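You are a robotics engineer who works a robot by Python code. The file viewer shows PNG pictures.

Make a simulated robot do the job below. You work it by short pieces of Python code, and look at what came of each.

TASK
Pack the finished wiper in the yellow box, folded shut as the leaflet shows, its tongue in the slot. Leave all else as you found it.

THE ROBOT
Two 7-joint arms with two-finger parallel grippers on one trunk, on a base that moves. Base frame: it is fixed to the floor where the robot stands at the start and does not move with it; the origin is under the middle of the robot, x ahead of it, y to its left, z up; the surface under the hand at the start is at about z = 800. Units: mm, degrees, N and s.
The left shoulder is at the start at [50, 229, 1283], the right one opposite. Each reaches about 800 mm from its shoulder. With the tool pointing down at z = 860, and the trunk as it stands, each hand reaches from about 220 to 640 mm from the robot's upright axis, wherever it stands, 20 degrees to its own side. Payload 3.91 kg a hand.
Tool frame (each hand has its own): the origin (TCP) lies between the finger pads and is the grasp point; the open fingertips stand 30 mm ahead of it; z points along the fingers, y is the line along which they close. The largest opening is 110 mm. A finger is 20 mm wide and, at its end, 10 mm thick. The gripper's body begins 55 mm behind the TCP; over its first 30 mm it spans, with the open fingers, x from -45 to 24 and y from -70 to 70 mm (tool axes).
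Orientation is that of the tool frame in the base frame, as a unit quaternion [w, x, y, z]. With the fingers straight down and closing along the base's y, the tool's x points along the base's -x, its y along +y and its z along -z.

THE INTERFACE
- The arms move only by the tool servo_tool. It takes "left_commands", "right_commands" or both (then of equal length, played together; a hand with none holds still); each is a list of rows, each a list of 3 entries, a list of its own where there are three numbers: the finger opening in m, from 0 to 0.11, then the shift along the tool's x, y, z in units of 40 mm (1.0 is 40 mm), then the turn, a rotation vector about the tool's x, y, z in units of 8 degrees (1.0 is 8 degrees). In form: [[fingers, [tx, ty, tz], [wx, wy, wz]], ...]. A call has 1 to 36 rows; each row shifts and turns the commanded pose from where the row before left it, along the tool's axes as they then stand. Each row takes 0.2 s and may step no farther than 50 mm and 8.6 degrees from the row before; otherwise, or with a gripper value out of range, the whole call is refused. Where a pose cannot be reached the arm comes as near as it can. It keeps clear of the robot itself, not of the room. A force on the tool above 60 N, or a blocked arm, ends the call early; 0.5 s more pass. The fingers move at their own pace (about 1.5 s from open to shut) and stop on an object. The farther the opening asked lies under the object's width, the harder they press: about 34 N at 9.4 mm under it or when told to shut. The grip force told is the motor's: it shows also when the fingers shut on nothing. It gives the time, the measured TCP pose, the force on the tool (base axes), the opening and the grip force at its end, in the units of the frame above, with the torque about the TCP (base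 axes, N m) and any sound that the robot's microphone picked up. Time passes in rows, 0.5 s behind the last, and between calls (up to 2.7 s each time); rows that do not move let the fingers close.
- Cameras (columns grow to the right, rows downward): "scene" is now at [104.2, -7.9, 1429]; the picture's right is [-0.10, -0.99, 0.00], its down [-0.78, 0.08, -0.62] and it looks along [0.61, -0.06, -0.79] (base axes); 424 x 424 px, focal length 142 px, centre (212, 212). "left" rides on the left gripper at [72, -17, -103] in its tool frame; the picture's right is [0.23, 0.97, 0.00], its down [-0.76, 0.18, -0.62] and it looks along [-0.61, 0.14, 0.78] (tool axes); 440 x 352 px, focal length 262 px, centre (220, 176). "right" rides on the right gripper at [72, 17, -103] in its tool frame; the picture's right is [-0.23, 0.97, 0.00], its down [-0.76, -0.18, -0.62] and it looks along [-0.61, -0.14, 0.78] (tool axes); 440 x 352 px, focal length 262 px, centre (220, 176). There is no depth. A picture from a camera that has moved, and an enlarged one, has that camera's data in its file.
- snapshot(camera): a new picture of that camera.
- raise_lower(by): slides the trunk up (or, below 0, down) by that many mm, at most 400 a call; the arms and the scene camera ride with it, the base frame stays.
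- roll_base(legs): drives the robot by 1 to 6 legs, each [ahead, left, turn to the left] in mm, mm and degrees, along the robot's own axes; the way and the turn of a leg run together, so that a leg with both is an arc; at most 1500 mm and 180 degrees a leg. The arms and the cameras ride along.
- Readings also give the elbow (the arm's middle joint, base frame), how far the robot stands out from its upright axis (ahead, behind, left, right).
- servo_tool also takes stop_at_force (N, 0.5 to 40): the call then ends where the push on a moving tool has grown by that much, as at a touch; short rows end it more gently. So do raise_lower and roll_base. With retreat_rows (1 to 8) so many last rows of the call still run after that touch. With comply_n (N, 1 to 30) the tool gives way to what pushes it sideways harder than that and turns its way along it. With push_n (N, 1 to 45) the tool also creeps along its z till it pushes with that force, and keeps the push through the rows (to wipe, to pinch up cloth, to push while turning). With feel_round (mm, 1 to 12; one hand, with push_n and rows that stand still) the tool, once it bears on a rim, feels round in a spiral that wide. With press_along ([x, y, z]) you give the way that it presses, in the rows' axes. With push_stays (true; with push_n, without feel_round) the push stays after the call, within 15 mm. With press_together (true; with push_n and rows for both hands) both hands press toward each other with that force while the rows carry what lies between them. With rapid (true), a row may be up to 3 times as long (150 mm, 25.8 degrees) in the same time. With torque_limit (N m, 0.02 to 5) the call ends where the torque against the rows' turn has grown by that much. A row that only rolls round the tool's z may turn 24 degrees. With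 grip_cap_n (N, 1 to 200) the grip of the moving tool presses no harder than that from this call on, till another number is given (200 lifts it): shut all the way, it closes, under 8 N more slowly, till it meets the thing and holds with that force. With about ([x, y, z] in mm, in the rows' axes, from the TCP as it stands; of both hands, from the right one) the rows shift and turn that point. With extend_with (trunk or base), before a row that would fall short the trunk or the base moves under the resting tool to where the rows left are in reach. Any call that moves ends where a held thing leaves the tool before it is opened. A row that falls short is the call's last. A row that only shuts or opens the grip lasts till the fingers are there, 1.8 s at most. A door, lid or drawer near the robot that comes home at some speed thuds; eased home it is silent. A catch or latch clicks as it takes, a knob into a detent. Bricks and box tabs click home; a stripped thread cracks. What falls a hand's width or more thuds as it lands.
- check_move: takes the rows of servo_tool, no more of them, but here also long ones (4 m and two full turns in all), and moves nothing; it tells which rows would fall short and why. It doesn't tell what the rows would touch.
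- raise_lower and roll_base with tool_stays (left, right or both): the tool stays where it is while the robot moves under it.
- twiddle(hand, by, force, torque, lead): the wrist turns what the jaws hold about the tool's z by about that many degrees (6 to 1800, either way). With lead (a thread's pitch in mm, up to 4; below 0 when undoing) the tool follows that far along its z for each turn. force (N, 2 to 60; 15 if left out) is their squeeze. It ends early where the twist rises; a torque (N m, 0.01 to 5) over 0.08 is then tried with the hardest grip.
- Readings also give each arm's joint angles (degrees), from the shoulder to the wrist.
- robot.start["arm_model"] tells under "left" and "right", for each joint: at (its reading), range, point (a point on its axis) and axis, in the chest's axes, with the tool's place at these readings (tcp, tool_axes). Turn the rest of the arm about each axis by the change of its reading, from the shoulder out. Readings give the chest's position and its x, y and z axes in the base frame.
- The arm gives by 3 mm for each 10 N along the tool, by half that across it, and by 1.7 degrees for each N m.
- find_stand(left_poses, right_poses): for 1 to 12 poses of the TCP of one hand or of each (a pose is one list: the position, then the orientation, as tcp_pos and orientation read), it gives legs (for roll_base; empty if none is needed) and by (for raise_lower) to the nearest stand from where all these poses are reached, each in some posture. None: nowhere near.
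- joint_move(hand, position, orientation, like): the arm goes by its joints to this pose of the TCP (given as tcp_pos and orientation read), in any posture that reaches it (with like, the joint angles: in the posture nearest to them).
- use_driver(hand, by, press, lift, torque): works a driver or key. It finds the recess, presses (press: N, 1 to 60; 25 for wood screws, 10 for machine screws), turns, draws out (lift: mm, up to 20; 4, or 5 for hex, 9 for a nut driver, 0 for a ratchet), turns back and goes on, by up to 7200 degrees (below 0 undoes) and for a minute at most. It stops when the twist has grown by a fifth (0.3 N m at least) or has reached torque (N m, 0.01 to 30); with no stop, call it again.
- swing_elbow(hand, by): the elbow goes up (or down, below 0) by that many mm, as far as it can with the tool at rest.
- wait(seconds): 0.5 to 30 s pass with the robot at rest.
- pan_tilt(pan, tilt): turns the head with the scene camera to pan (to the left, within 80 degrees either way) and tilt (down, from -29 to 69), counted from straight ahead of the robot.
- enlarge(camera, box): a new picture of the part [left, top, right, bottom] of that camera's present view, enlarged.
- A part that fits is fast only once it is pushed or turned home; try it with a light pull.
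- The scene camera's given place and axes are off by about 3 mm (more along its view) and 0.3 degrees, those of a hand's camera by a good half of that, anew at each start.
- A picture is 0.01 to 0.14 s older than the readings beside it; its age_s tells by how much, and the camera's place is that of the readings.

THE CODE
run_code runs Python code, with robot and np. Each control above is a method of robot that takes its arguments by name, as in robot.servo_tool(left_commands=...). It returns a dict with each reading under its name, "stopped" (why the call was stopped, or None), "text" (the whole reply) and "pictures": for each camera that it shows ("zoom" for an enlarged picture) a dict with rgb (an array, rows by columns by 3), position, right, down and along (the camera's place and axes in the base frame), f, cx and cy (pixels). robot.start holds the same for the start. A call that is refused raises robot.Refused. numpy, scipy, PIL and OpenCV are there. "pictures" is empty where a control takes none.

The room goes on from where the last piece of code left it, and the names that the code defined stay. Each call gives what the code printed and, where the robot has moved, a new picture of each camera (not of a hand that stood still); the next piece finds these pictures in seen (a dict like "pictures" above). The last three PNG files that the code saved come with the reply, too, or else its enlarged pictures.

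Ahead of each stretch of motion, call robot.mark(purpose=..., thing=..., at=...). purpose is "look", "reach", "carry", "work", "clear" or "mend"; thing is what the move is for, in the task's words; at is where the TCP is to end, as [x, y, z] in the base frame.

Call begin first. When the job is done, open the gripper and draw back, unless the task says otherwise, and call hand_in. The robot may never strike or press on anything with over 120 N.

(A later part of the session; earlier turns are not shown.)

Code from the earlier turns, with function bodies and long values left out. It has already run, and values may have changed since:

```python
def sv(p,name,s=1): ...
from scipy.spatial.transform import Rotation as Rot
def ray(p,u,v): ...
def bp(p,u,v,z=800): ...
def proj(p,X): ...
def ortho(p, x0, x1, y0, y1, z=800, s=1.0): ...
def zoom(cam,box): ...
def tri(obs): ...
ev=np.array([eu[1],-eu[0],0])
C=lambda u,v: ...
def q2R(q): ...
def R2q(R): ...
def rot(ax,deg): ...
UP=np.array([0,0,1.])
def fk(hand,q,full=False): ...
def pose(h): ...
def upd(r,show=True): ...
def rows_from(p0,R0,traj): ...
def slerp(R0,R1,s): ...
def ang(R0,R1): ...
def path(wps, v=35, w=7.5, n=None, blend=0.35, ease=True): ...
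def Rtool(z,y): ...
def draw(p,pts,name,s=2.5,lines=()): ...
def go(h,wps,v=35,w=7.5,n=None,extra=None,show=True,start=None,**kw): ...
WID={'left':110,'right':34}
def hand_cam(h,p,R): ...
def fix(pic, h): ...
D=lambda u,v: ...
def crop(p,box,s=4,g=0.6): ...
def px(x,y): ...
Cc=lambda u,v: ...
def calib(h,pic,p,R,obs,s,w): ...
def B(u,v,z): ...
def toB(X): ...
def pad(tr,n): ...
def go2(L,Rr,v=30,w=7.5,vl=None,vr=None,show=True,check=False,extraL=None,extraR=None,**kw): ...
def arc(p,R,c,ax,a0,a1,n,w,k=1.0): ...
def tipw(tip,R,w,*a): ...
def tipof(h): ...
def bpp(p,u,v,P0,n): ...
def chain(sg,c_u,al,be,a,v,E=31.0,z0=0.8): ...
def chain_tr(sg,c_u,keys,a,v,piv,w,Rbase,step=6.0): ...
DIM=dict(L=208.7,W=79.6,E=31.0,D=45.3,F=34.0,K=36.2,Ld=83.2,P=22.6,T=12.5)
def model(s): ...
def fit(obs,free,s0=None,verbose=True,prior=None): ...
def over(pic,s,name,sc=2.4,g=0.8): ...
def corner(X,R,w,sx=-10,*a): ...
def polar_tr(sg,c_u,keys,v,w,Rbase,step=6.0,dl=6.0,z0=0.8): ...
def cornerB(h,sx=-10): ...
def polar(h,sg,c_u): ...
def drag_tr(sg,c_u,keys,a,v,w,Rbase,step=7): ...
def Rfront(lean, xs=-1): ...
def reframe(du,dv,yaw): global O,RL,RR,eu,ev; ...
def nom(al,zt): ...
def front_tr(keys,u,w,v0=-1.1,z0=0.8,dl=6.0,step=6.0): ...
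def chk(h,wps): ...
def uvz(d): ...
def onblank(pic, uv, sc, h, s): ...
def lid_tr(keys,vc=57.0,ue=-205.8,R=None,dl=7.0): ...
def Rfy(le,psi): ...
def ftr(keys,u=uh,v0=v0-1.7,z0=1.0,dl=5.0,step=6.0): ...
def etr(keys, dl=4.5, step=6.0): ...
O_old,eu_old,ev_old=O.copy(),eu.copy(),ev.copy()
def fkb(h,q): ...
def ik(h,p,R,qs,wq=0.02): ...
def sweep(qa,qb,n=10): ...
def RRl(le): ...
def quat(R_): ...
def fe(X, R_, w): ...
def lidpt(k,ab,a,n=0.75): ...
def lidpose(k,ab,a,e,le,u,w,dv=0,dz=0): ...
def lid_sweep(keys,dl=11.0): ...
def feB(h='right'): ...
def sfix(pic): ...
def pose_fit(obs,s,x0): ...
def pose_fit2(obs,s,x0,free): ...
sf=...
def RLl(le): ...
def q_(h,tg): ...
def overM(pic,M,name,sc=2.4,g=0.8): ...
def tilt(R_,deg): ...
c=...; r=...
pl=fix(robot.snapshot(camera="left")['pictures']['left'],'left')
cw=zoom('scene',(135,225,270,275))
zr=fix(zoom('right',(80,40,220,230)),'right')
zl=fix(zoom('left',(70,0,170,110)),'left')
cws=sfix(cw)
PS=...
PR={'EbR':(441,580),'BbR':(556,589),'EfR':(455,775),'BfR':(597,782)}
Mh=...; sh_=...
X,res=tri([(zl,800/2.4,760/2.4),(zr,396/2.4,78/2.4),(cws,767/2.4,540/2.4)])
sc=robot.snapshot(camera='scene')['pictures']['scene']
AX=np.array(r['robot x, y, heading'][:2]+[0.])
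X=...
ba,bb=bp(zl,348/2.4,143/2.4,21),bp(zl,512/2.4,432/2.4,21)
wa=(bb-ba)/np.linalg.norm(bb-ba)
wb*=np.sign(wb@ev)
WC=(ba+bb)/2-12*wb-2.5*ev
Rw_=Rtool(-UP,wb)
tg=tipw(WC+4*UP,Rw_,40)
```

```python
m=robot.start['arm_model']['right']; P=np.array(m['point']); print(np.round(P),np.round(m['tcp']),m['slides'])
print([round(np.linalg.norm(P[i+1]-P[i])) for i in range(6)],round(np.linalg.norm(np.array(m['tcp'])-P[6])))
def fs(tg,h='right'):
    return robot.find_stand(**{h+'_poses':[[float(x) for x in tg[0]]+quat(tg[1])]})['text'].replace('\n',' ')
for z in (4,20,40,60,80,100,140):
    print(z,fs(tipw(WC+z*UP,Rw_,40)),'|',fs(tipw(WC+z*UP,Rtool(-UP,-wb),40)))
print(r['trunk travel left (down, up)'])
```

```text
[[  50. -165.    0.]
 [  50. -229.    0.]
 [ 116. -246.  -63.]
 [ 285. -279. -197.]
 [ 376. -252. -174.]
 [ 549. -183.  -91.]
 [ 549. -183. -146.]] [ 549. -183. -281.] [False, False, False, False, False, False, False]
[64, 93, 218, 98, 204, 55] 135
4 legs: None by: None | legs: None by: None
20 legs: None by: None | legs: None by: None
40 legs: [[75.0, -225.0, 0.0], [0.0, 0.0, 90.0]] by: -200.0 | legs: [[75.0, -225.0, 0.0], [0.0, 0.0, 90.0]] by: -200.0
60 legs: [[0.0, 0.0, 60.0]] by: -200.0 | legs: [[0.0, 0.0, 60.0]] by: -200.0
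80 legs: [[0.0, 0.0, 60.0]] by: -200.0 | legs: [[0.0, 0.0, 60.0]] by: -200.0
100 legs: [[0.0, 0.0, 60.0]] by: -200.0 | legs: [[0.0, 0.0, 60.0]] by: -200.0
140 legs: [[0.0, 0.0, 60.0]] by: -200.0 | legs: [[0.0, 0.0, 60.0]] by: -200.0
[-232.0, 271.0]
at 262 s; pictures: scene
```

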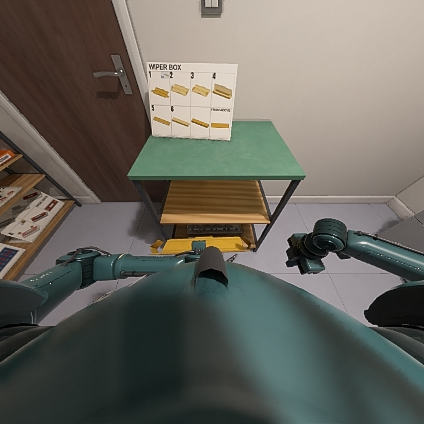

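```python
TURN=65
Rz=rot(UP,-TURN); mv=lambda X:AX+Rz@(X-AX)
pl_,Rl_=pose('left')
t3=tipw(mv(WC)+335*UP,Rz@Rw_,44)
for dz,dv in ((230,10),(200,10),(200,25),(170,25)):
    Lw=[(pl_+dz*UP+dv*ev,Rl_,0)]
    t=chk('left',path([(pl_,Rl_,0)]+Lw,v=30)); print(dz,dv,t[:150])
    if 'every row' in t: break
go2(Lw,[t3],check=True)
print(np.round((t3[0]-AX)),toB(t3[0]))
```

```text
230 10 every row is in reach
22 every row is in reach
[-395. -152.  365.] [-401.5 -490.2 -435. ]
at 262 s; pictures: scene
```

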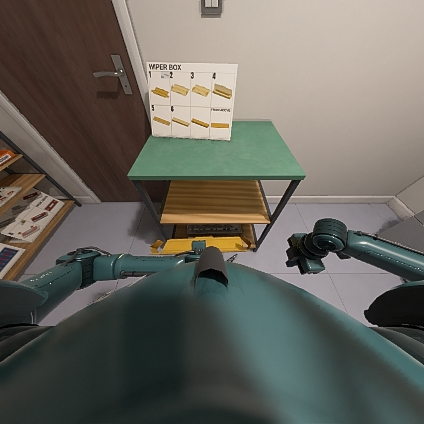

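```python
robot.mark(purpose="mend",thing="fallen wiper (reach for it on the floor)",at=[float(x) for x in WC+34*UP])
r=go2(Lw,[t3])
r=upd(robot.raise_lower(by=-231))
print(r['chest position'],r['trunk travel left (down, up)'],toB(tipof('right')),toB(tipof('left')))
p,R=pose('right')
for turn in (58,65,72):
    Rz=rot(UP,-turn); mv=lambda X:AX+Rz@(X-AX)
    print(turn,chk('right',[tipw(mv(WC)+60*UP,Rz@Rw_,44),tipw(mv(WC)+20*UP,Rz@Rw_,44),tipw(mv(WC)+4*UP,Rz@Rw_,44),tipw(mv(WC)-6*UP,Rz@Rw_,44)]))
```

```text
t 266.6 stopped: None
  left [829.8, 518.6, 837.3] F [0.0, 0.3, -0.8] M [0.07, 0.02, 0.0] w 0.7 g 29.0 q [75.7, 20.3, -82.5, 135.7, 51.2, -113.1, 17.2]
  right [364.2, 700.9, 365.3] F [0.0, -1.0, -0.1] M [0.0, 0.02, 0.0] w 43.3 g 0.0 q [10.8, 59.6, -94.5, 79.4, 19.8, -20.7, -164.4]
  | left joints allow a turn about the tool's z of: [210.0, -150.0]
  | right joints allow a turn about the tool's z of: [360.0, -70.0]
t 269.9 stopped: None
  left [829.0, 519.2, 605.6] F [0.5, 0.3, -0.8] M [0.03, 0.01, -0.01] w 0.7 g 28.7 q [75.6, 20.3, -82.5, 135.6, 51.2, -113.0, 17.1]
  right [363.4, 702.9, 136.8] F [0.6, -0.2, -0.9] M [0.0, 0.0, 0.02] w 43.3 g 0.2 q [12.0, 59.6, -96.3, 79.6, 18.9, -20.6, -162.5]
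[753.4, 852.3, 783.2] [-1.0, 502.0] [-400.8 -490.9 -693.2] [  34.6 -228.3 -219.9]
58 every row is in reach
65 every row is in reach
72 every row is in reach
at 270 s; pictures: scene, right, left
```

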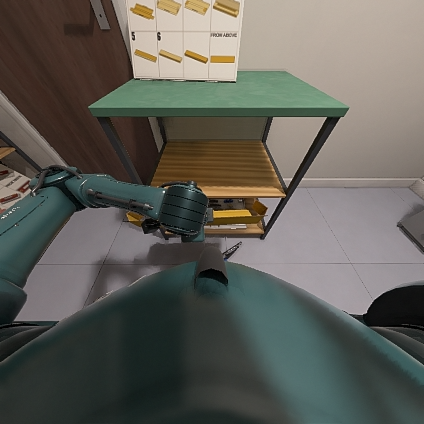

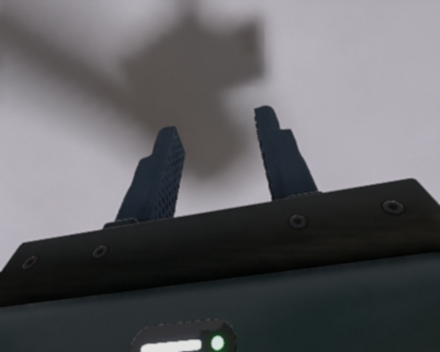

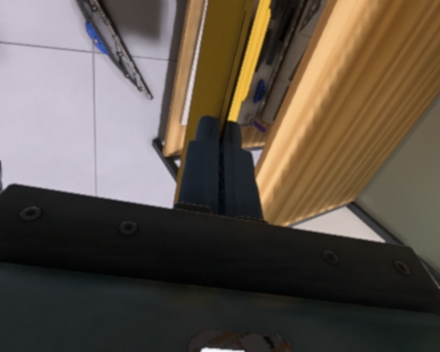

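```python
E_=np.array(r['right_elbow']); print(toB(E_),np.linalg.norm((E_-AX)[:2]),toB(AX+rot(UP,TURN)@(E_-AX)))
r=upd(robot.roll_base(legs=[[0,0,TURN]]))
print(r['robot x, y, heading'],r['stopped'],toB(tipof('right')),toB(WC))
pr=fix(robot.snapshot(camera="right")['pictures']['right'],'right'); sv(pr,'c.png',2.4)
```

```text
[-484.5 -520.6 -184.4] 499.4288037348266 [-139.4 -109.7 -184.4]
t 273.0 stopped: None
  left [1087.7, 779.4, 606.5] F [-0.1, 0.8, -0.7] M [0.03, 0.04, -0.01] w 0.7 g 29.2 q [75.6, 20.3, -82.6, 135.6, 51.1, -112.9, 17.1]
  right [724.0, 434.2, 134.4] F [-1.1, -0.3, -0.7] M [0.01, 0.02, 0.02] w 43.3 g 0.0 q [12.1, 59.5, -96.4, 79.4, 19.1, -20.5, -162.6]
[749.6, 849.4, -19.7] None [ -81.1 -174.6 -695.6] [ -76.6 -172.  -800. ]
at 273 s; pictures: scene, right, left, c.png
```

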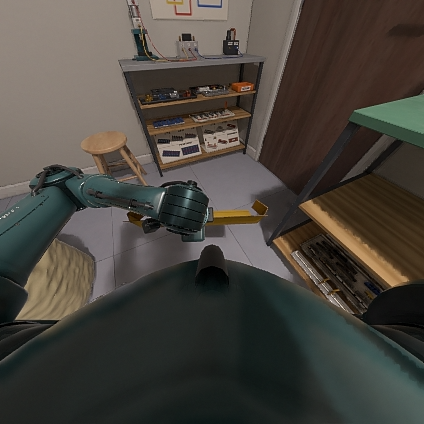

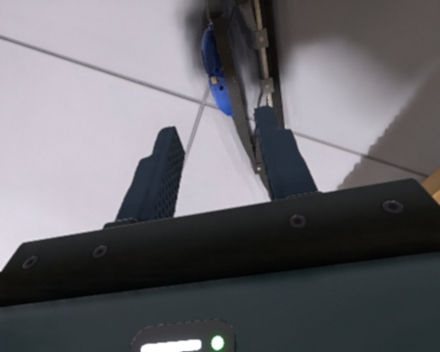

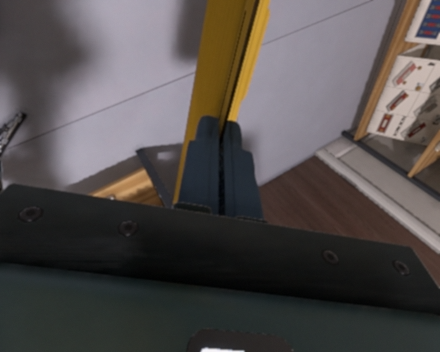

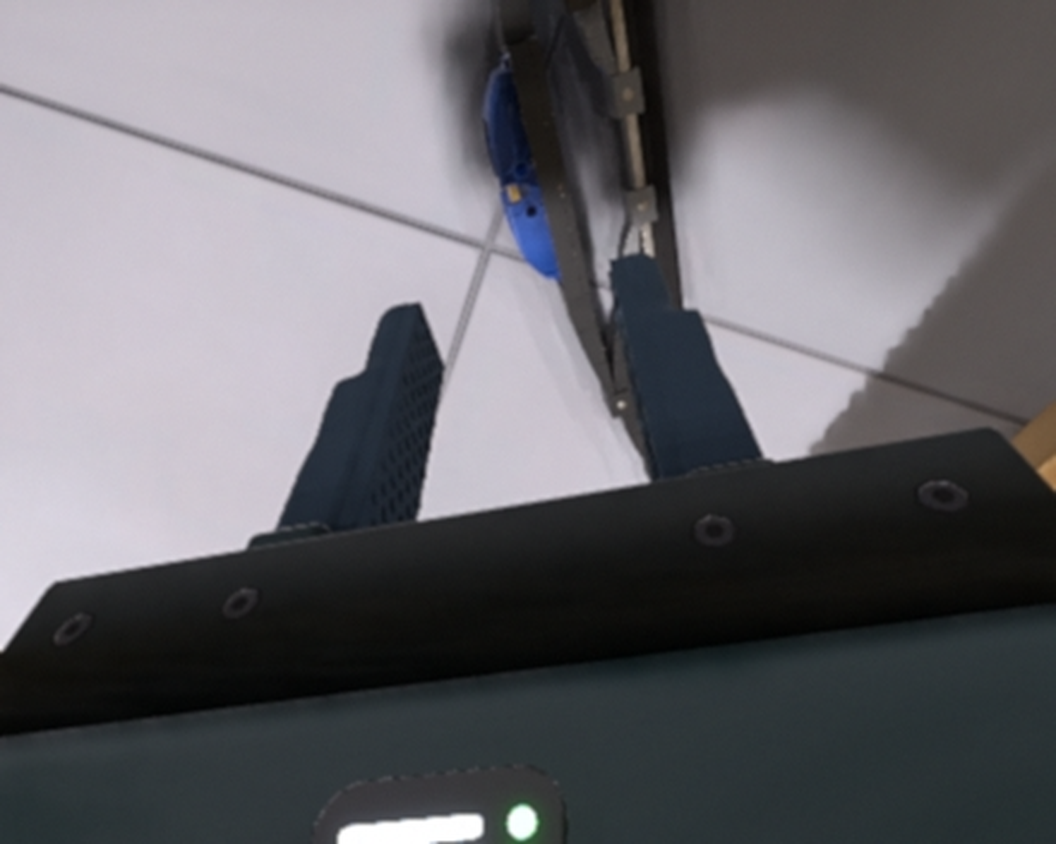

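```python
zr=fix(zoom('right',(170,0,310,130)),'right'); sv(zr,'z1.png',2.4)
p,R=pose('right')
def toT(X): return np.round(R.T@(X-p),1)
for nm,X in [('bridge a',ba),('bridge b',bb)]: print(nm,toT(X),np.round(proj(zr,X)*2.4))
```

```text
bridge a [ 44.1  18.4 113.4] [454.  97.]
bridge b [-41.4  18.8 113.4] [584. 795.]
at 273 s; pictures: z1.png
```

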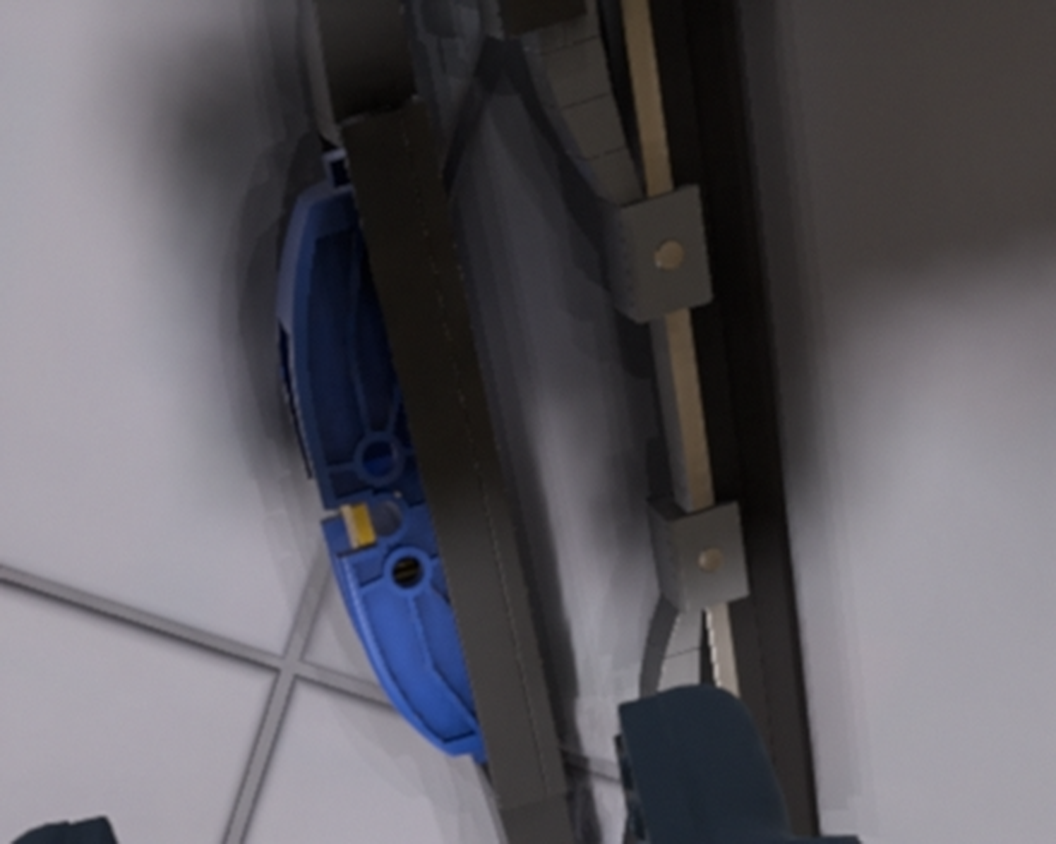

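```python
for nm,uv,z in [('br front a',(418,97),21),('br front b',(567,793),21),('br rear a',(340,125),22.5),('br rear b',(498,808),22.5),('adapter tip',(322,515),19),('adapter tip lo',(312,478),7),('claw a',(668,255),14),('claw b',(710,560),14),('claw a rear',(640,215),14),('claw b rear',(680,520),14),('rail rear',(675,410),10),('lip',(765,400),7)]:
    print(nm,toT(bp(zr,uv[0]/2.4,uv[1]/2.4,z)))
```

```text
br front a [ 45.   14.6 113.4]
br front b [-40.6  16.6 113.4]
br rear a [ 44.5   5.9 111.9]
br rear b [-39.9   7.  111.9]
adapter tip [  3.4  -7.  115.4]
adapter tip lo [  4.5  -8.5 127.4]
claw a [ 21.9  39.7 120.4]
claw b [-15.3  40.4 120.4]
claw a rear [ 26.8  37.1 120.4]
claw b rear [ -9.3  37.2 120.4]
rail rear [  3.2  38.6 124.4]
lip [  0.9  50.2 127.4]
at 273 s; pictures: none, as the robot has not moved
```

```python
Gw=p+R@np.array([2.5,3.8,0]); Gw[2]=4.5
ydir=R@np.array([0.023,1,0]); ydir[2]=0; Rg=Rtool(-UP,ydir/np.linalg.norm(ydir))
W=[tipw(Gw+45*UP,Rg,36),tipw(Gw,Rg,36,0.5)]
t=chk('right',path([(p,R,44)]+W,v=22)); print(t)
if 'every row' in t:
    r=go('right',W,v=22)
    print(tipof('right'),Gw)
    pr=fix(robot.snapshot(camera="right")['pictures']['right'],'right'); sv(pr,'c.png',2.4)
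```

```text
every row is in reach
t 275.1 stopped: None
  left [1087.7, 779.0, 606.4] F [-0.5, -0.2, -0.4] M [0.02, 0.06, 0.01] w 0.7 g 29.1 q [75.6, 20.3, -82.6, 135.6, 51.1, -112.9, 17.1]
  right [728.4, 432.8, 35.1] F [0.1, -0.2, -0.2] M [0.03, 0.02, -0.02] w 36.2 g 0.1 q [14.7, 34.6, -114.1, 38.1, 19.7, -0.9, -149.3]
  | right joints allow a turn about the tool's z of: [360.0, -140.0]
[728.51293418 432.84040214   5.10023978] [728.31395244 432.75784386   4.5       ]
at 275 s; pictures: scene, right, c.png
```

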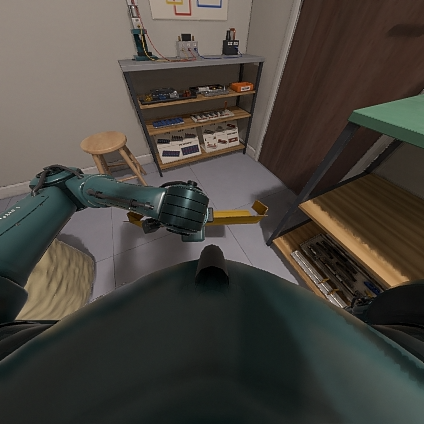

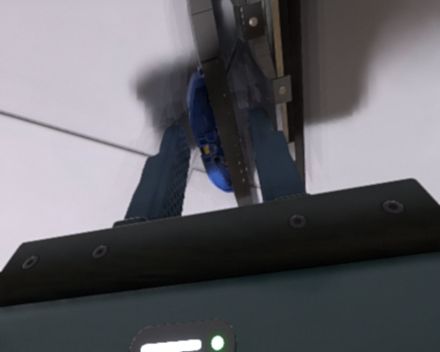

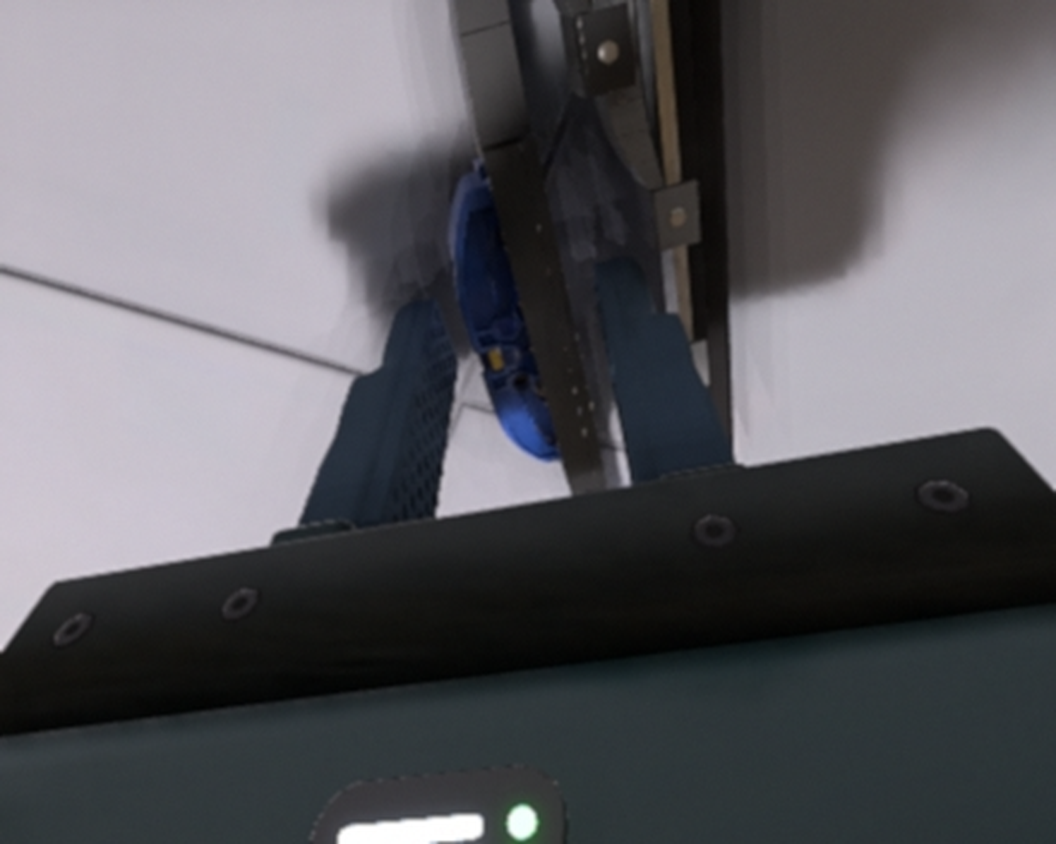

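```python
rows=[[w/1000,[0,0,0],[0,0,0]] for w in (29,24,0,0)]
r=upd(robot.servo_tool(right_commands=rows)); WID['right']=0
robot.mark(purpose="mend",thing="fallen wiper (carry it back to the table)",at=[float(x) for x in B(0,-60,120)])
p,R=pose('right')
r=go('right',[(p+70*UP,R,0)],v=14,extra=[(p+70*UP,R,0)]*2)
print(r['right_mean force'] if 'right_mean force' in r else None)
pr=fix(robot.snapshot(camera="right")['pictures']['right'],'right'); sv(pr,'c.png',2.4)
```

```text
t 276.7 stopped: None
  left [1087.6, 779.0, 606.4] F [0.7, -0.5, -0.3] M [0.02, 0.06, 0.04] w 0.7 g 29.6 q [75.6, 20.3, -82.6, 135.6, 51.1, -112.9, 17.1]
  right [728.0, 432.8, 35.2] F [0.2, 0.3, -1.0] M [0.02, 0.04, 0.0] w 22.0 g 34.1 q [14.8, 34.6, -114.4, 38.1, 19.9, -0.8, -149.2]
  | right joints allow a turn about the tool's z of: [360.0, -140.0]
t 278.6 stopped: None
  left [1087.6, 778.9, 606.4] F [0.1, 0.2, -0.9] M [0.04, 0.05, -0.01] w 0.7 g 29.0 q [75.5, 20.3, -82.7, 135.6, 51.0, -112.9, 17.1]
  right [726.9, 432.8, 104.1] F [0.3, 1.1, -0.8] M [0.04, 0.0, -0.01] w 22.0 g 33.5 q [20.7, 52.1, -111.9, 69.3, 11.8, -14.8, -147.4]
  | right joints allow a turn about the tool's z of: [330.0, -80.0]
[0.16, -0.15, -1.01]
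at 279 s; pictures: scene, right, c.png
```

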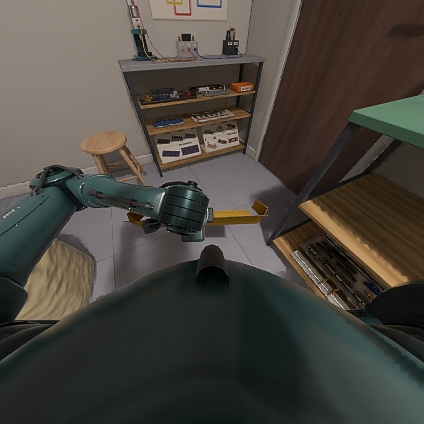

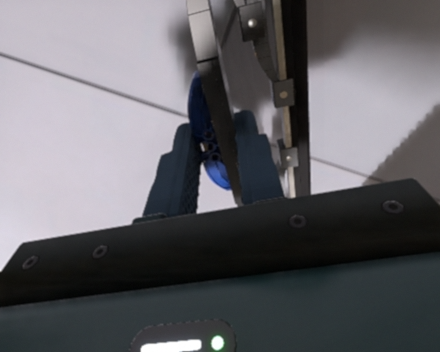

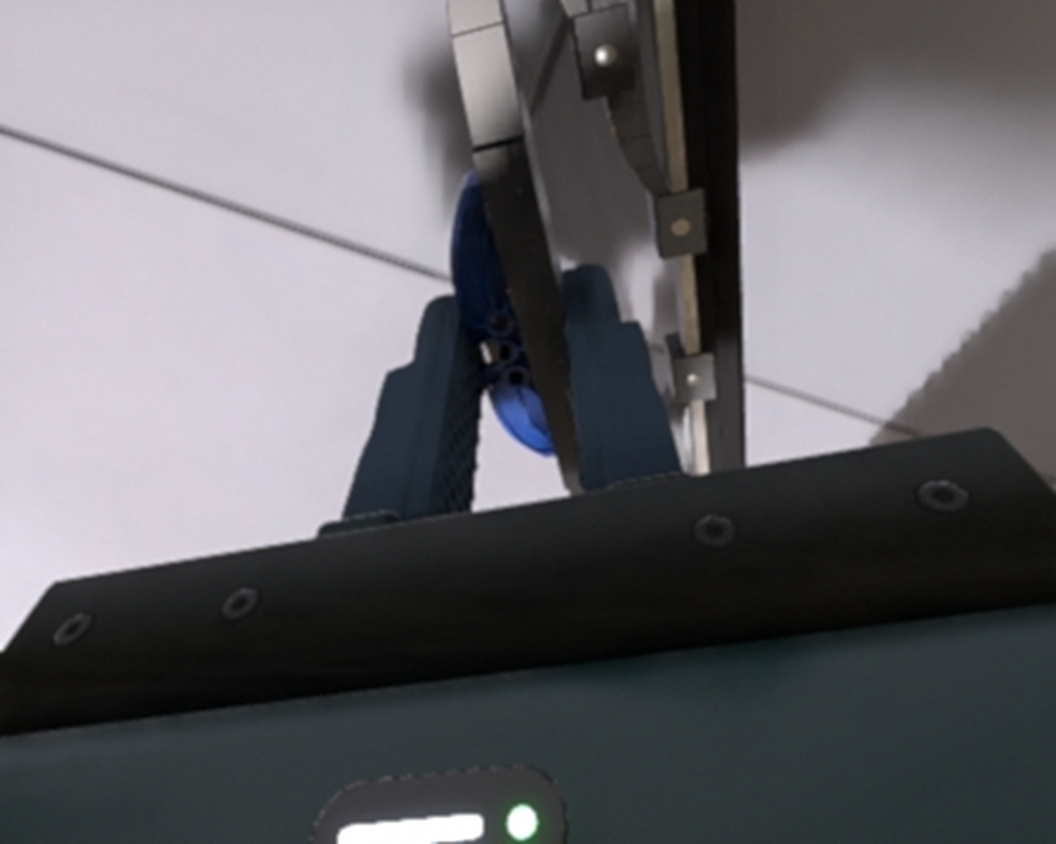

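```python
r=upd(robot.roll_base(legs=[[0,0,-65.3]]))
print(r['robot x, y, heading'],r['stopped'])
r=upd(robot.raise_lower(by=400))
print(r['chest position'],toB(tipof('right')),toB(tipof('left')))
c=zoom('scene',(130,180,290,300)); sv(c,'z3.png',2.4)
```

```text
t 281.8 stopped: None
  left [822.8, 518.0, 606.2] F [-0.2, 0.5, -0.2] M [0.04, 0.0, -0.04] w 0.7 g 29.1 q [75.6, 20.3, -82.7, 135.6, 51.0, -112.9, 17.1]
  right [359.2, 705.7, 104.1] F [0.0, 0.7, 0.6] M [-0.01, -0.01, -0.03] w 22.0 g 34.1 q [20.6, 52.1, -111.8, 69.3, 11.7, -14.7, -147.4]
[755.9, 849.4, -85.9] None
t 287.2 stopped: None
  left [822.7, 517.8, 1005.8] F [0.2, -0.1, -0.6] M [0.03, -0.02, 0.01] w 0.7 g 29.2 q [75.6, 20.3, -82.8, 135.5, 51.0, -112.8, 17.2]
  right [358.6, 704.3, 503.5] F [1.1, -0.6, -1.3] M [0.02, 0.0, 0.01] w 22.0 g 33.2 q [20.8, 52.0, -112.2, 69.3, 11.4, -14.7, -146.8]
[752.8, 852.2, 1183.7] [-405.3 -492.9 -326.5] [  27.9 -227.9  180.3]
at 287 s; pictures: scene, right, left, z3.png
```

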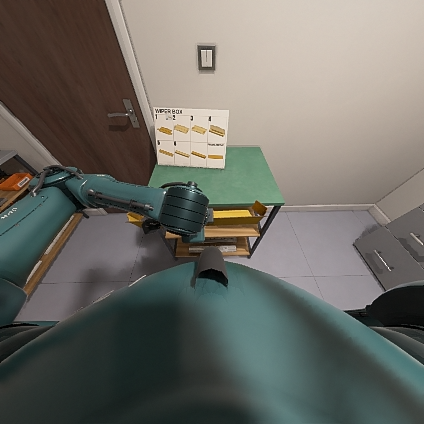

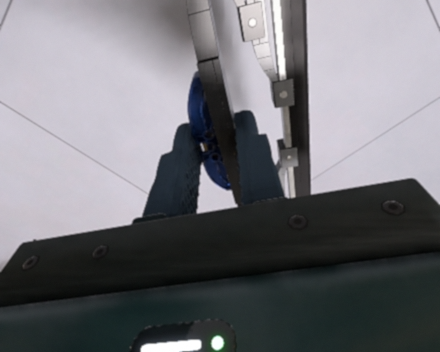

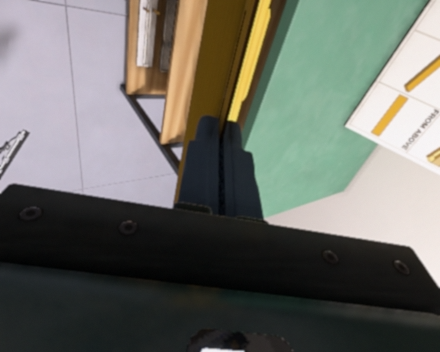

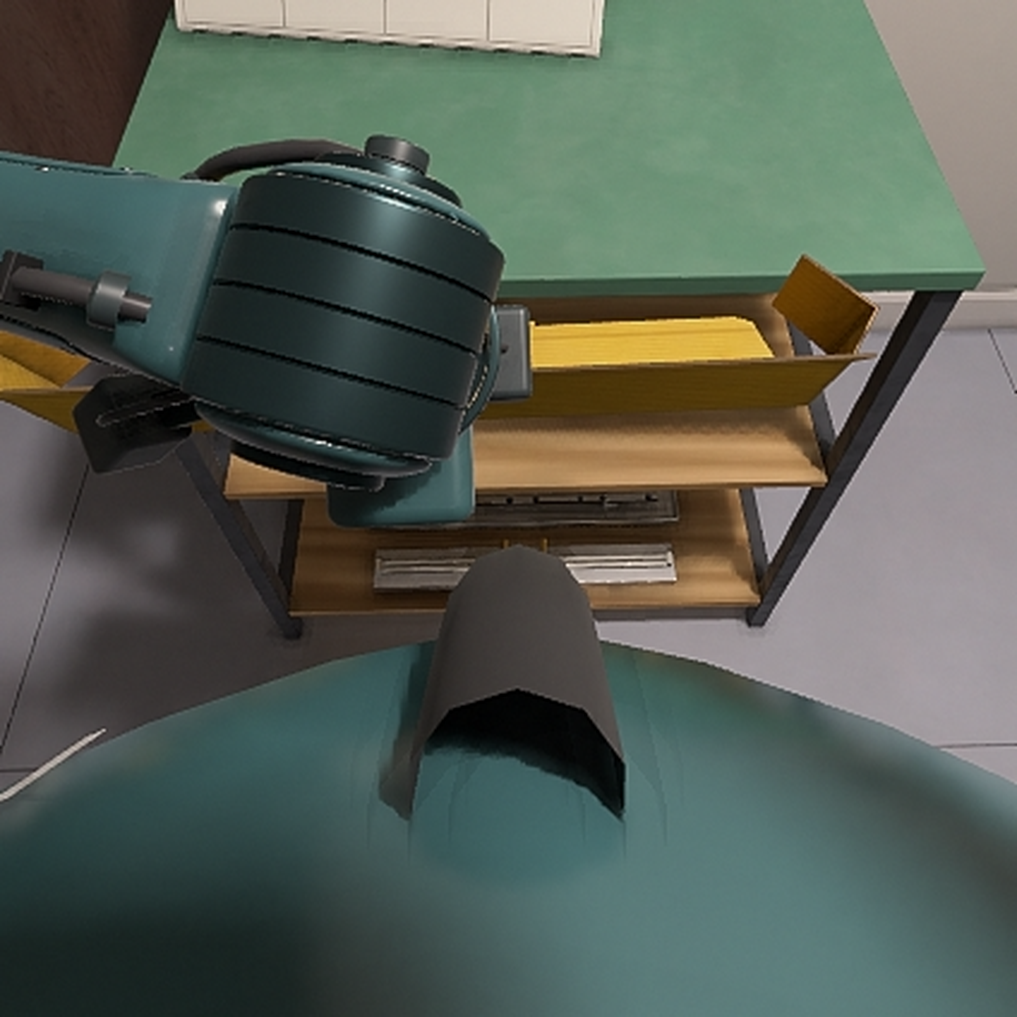

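```python
O=O_old+28*ev_old; eu,ev=eu_old.copy(),ev_old.copy(); RR=Rtool(-UP,-ev); RL=Rtool(-UP,ev)
AX=np.array(r['robot x, y, heading'][:2]+[0.]); A0=toB(AX); print(A0)
p,R=pose('right'); print(toB(p),uvz(R[:,0]))
tot=np.degrees(Rot.from_matrix(R.T@RR).as_rotvec()); print(tot)
def rel(l,a,z): return B(A0[0]+l,A0[1]+a,z-800)
Rw=[tipw(rel(-465,110,640),slerp(R,RR,0.12),0),tipw(rel(-465,190,800),slerp(R,RR,0.62),0),tipw(rel(-400,280,880),slerp(R,RR,0.92),0),tipw(rel(-305,300,900),RR,0)]
tr=path([(p,R,0)]+Rw,v=30,w=7)
mn=[]
for q in tr:
    P_=[q[0]+q[1]@np.array([x,y,22.]) for x in np.linspace(-200,200,9) for y in (20,48)]
    mn.append((round(min(np.linalg.norm((X-AX)[:2]) for X in P_)),round(q[0][2]-30),round(max(toB(X)[1] for X in P_))))
print(len(tr),mn); print(chk('right',tr))
```

```text
[ -22.1 -629.2 -800. ]
[-430.4 -518.6 -296.5] [0.85 0.52 0.  ]
[-1.54180970e-01 -6.59682366e-03  1.48500814e+02]
29 [(344, 481, -371), (356, 500, -366), (374, 528, -359), (391, 555, -353), (408, 583, -347), (426, 610, -342), (446, 635, -333), (470, 653, -320), (490, 668, -306), (501, 683, -294), (505, 697, -285), (500, 712, -279), (486, 727, -276), (464, 741, -272), (440, 756, -271), (416, 771, -273), (393, 785, -277), (369, 799, -282), (343, 812, -286), (319, 824, -290), (302, 837, -296), (291, 849, -304), (285, 861, -313), (282, 873, -322), (280, 882, -330), (274, 888, -337), (271, 894, -343), (272, 898, -348), (273, 900, -349)]
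every row is in reach
at 287 s; pictures: scene
```

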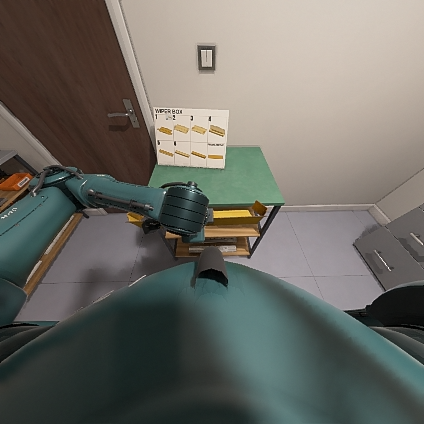

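```python
for c in ['scene','left','right']:
    p=robot.snapshot(camera=c)['pictures'][c]; sv(p,c+'.png',2)
```

```text
at 287 s; pictures: scene.png, left.png, right.png
```

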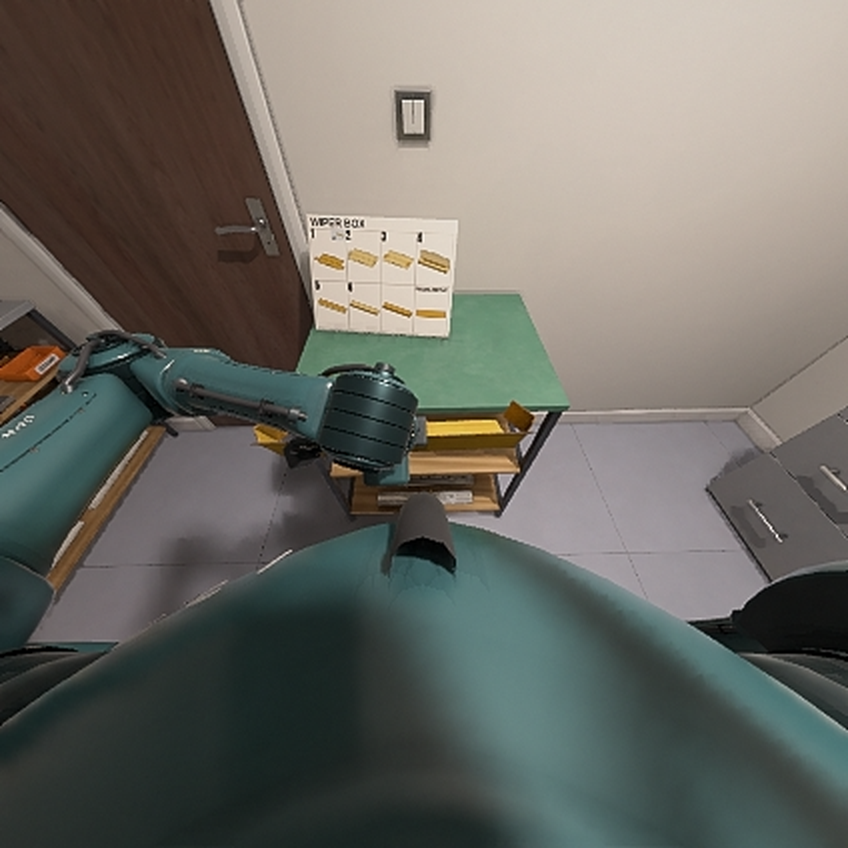

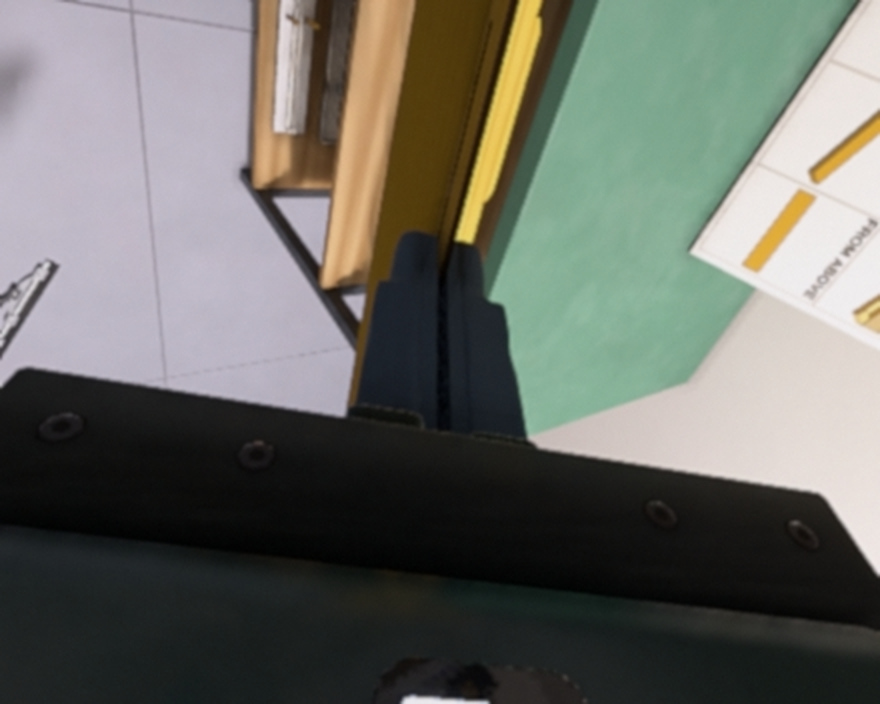

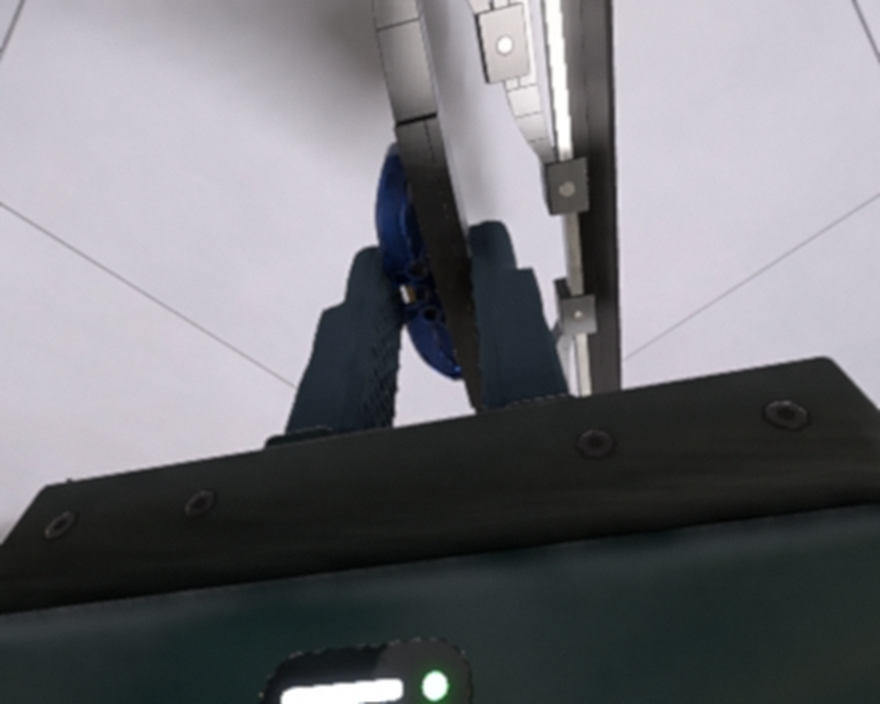

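```python
pl,Rl=pose('left')
print(WID)
go2([(pl+20*UP,Rl,0)],Rw,v=30,w=7,check=True)
robot.mark(purpose='mend',thing='wiper: lift it from the floor back to the table',at=[float(x) for x in Rw[-1][0]])
r=go2([(pl+20*UP,Rl,0)],Rw,v=30,w=7)
print(r['text'][-700:])
```

```text
{'left': 0, 'right': 0}
29 every row is in reach
t 293.5 stopped: None
  left [822.2, 518.5, 1025.9] F [-0.5, -0.2, -0.5] M [0.01, 0.0, -0.01] w 0.7 g 29.8 q [93.9, 20.7, -92.4, 135.8, 63.3, -100.9, 25.8]
  right [478.5, 525.0, 930.9] F [-0.3, 0.2, -1.2] M [-0.03, -0.01, 0.03] w 22.0 g 33.2 q [63.7, 80.0, -76.9, 134.7, 77.5, -84.1, -36.1]
  | left joints allow a turn about the tool's z of: [210.0, -150.0]
  | right joints allow a turn about the tool's z of: [200.0, -130.0]
[478.5, 525.0, 930.9]
right_orientation: [-0.002, -0.046, 0.999, -0.002]
right_ft_force: [-0.3, 0.2, -1.2]
right_moment: [-0.03, -0.01, 0.03]
right_width: 22.0
right_grasp_force: 33.2
right_joint angles: [63.7, 80.0, -76.9, 134.7, 77.5, -84.1, -36.1]
right_elbow: [233.2, 695.5, 1158.2]
left joints allow a turn about the tool's z of: [210.0, -150.0]
right joints allow a turn about the tool's z of: [200.0, -130.0]
trunk travel left (down, up): [-404.0, 99.0]
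robot x, y, heading: [755.9, 849.4, -85.9]
stands out: [407.0, 295.0, 380.0, 594.0]
chest position: [753.0, 851.5, 1184.8]
chest axes: [[0.0749, -0.9972, -0.0001], [0.9972, 0.0749, 0.0001], [0.0, -0.0001, 1.0]]
head pan, tilt: [-0.1, 51.9]
at 293 s; pictures: scene, right, left
```

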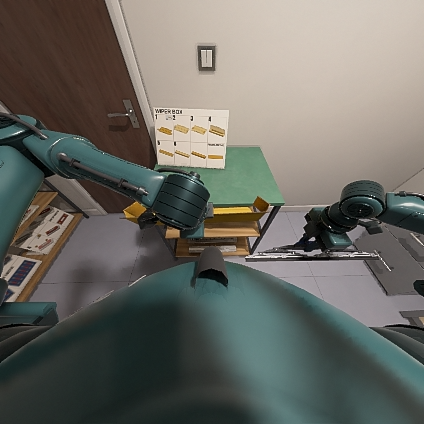

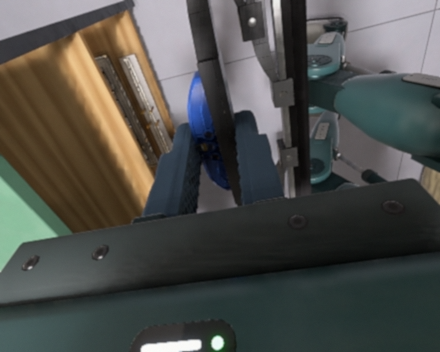

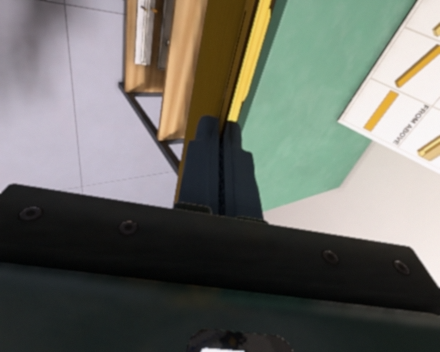

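```python
pl,Rl=pose('left')
robot.mark(purpose='mend',thing='yellow box and wiper: carry them back to the table',at=[float(x) for x in pl+202*ev])
r=upd(robot.roll_base(legs=[[202,0,0.8]]))
print(r['text'][-400:])
```

```text
t 295.7 stopped: None
  left [841.6, 319.3, 1025.7] F [0.4, -0.3, -0.7] M [0.04, -0.02, 0.0] w 0.7 g 29.3 q [94.0, 20.7, -92.3, 135.7, 63.4, -100.9, 25.7]
  right [498.7, 322.7, 930.2] F [-0.3, -1.1, -1.1] M [-0.04, -0.02, 0.01] w 21.7 g 33.9 q [63.7, 79.9, -76.9, 134.4, 77.7, -84.2, -36.3]
grasp_force: 33.9
right_joint angles: [63.7, 79.9, -76.9, 134.4, 77.7, -84.2, -36.3]
right_elbow: [250.9, 489.1, 1156.3]
trunk travel left (down, up): [-405.0, 98.0]
robot x, y, heading: [768.3, 654.6, -85.4]
stands out: [407.0, 295.0, 380.0, 594.0]
chest position: [770.7, 652.3, 1184.6]
chest axes: [[0.085, -0.9964, -0.0002], [0.9964, 0.085, 0.0], [0.0, -0.0002, 1.0]]
head pan, tilt: [-0.1, 51.9]
at 296 s; pictures: scene, right, left
```

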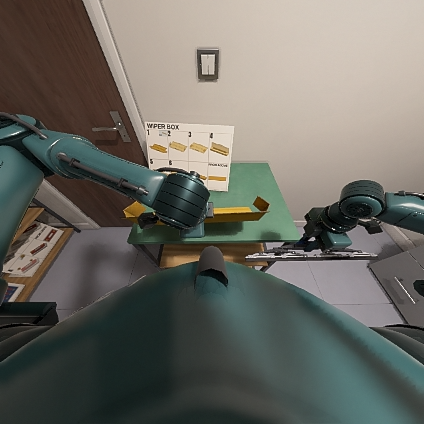

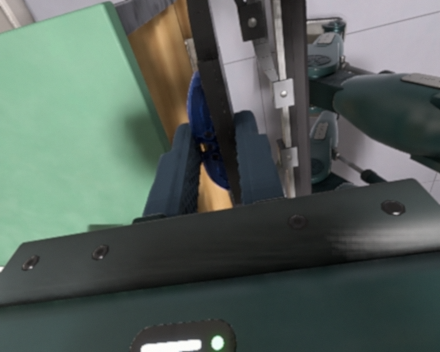

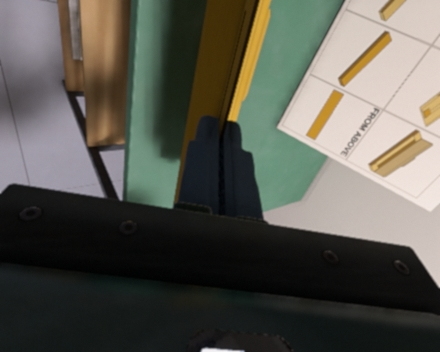

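```python
print(toB(np.array([768.3,654.6,800])), toB(pose('left')[0]), toB(pose('right')[0]))
pl,Rl=pose('left'); print([uvz(Rl[:,i]) for i in range(3)])
pr,Rr=pose('right'); print([uvz(Rr[:,i]) for i in range(3)])
z1=zoom('scene',(110,110,310,260)); sv(z1,'z1.png',1); print(z1['rgb'].shape)
pL=robot.snapshot(camera='left')['pictures']['left']; sv(pL,'left.png',2.4)
print(sh_); print(DIM)
```

```text
[ -26.4 -434.1    0. ] [ 18.  -93.8 225.7] [-323.4 -126.4  130.2]
[array([ 1.  , -0.05, -0.01]), array([0.04, 0.85, 0.53]), array([ 0.02,  0.53, -0.85])]
[array([-1.  ,  0.01,  0.  ]), array([-0.01, -1.  , -0.  ]), array([-0.,  0., -1.])]
(424, 424, 3)
{'du': 0, 'dv': 0, 'yaw': 0, 'eL': np.float64(60.80862623751083), 'dL': np.float64(74.25826691220448), 'eR': np.float64(57.681845721331946), 'dR': np.float64(73.37442134919601), 'f': np.float64(-13.21482515330024), 'k': np.float64(-8.938403256054771), 'l': np.float64(70.97455216719402), 'p': np.float64(0.24959851384479304), 't': 0, 'roll': 0}
{'L': 206.5, 'W': 79.6, 'E': 31.0, 'D': 45.3, 'F': 34.0, 'K': 36.2, 'Ld': 83.2, 'P': 22.6, 'T': 12.5}
at 296 s; pictures: z1.png, left.png
```

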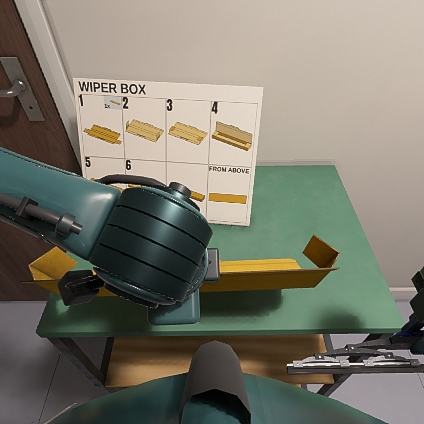

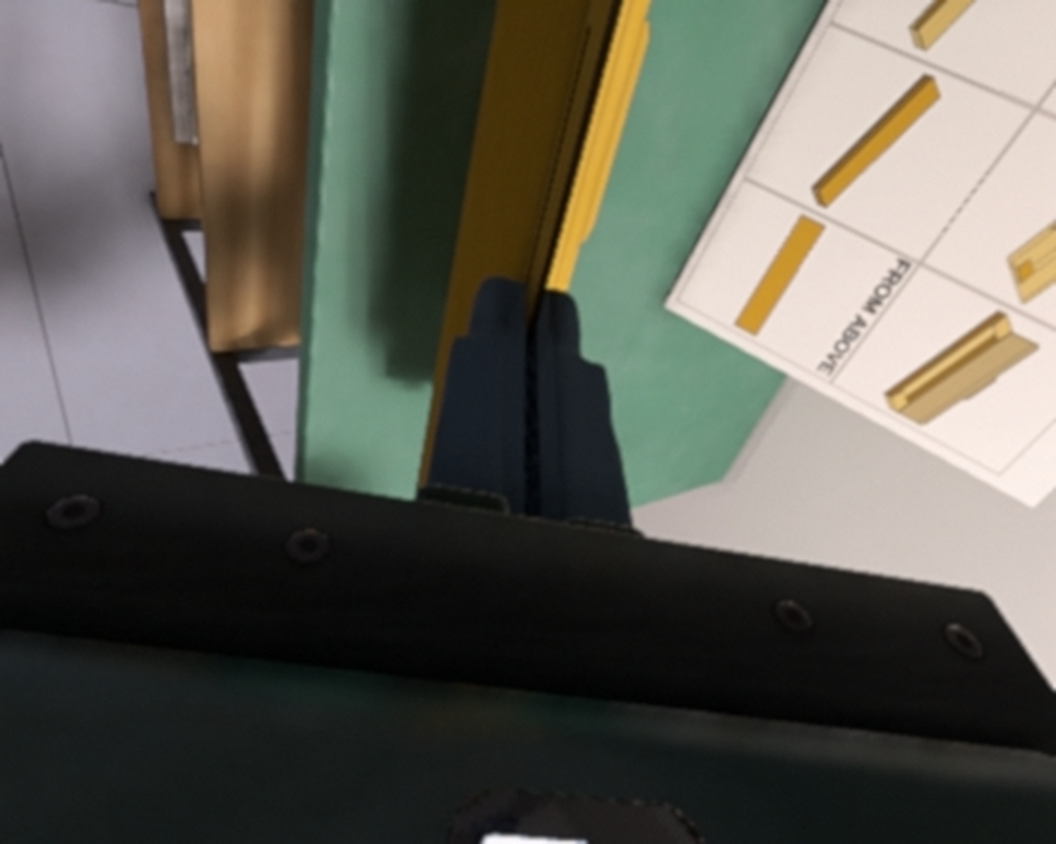

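```python
z2=zoom('scene',(222,180,282,240)); sv(z2,'z2.png',2)
z3=zoom('scene',(115,185,175,245)); sv(z3,'z3.png',2)
z4=zoom('left',(190,0,300,130)); sv(z4,'z4.png',2)
print(z4['rgb'].shape)
```

```text
(352, 440, 3)
at 296 s; pictures: z2.png, z3.png, z4.png
```

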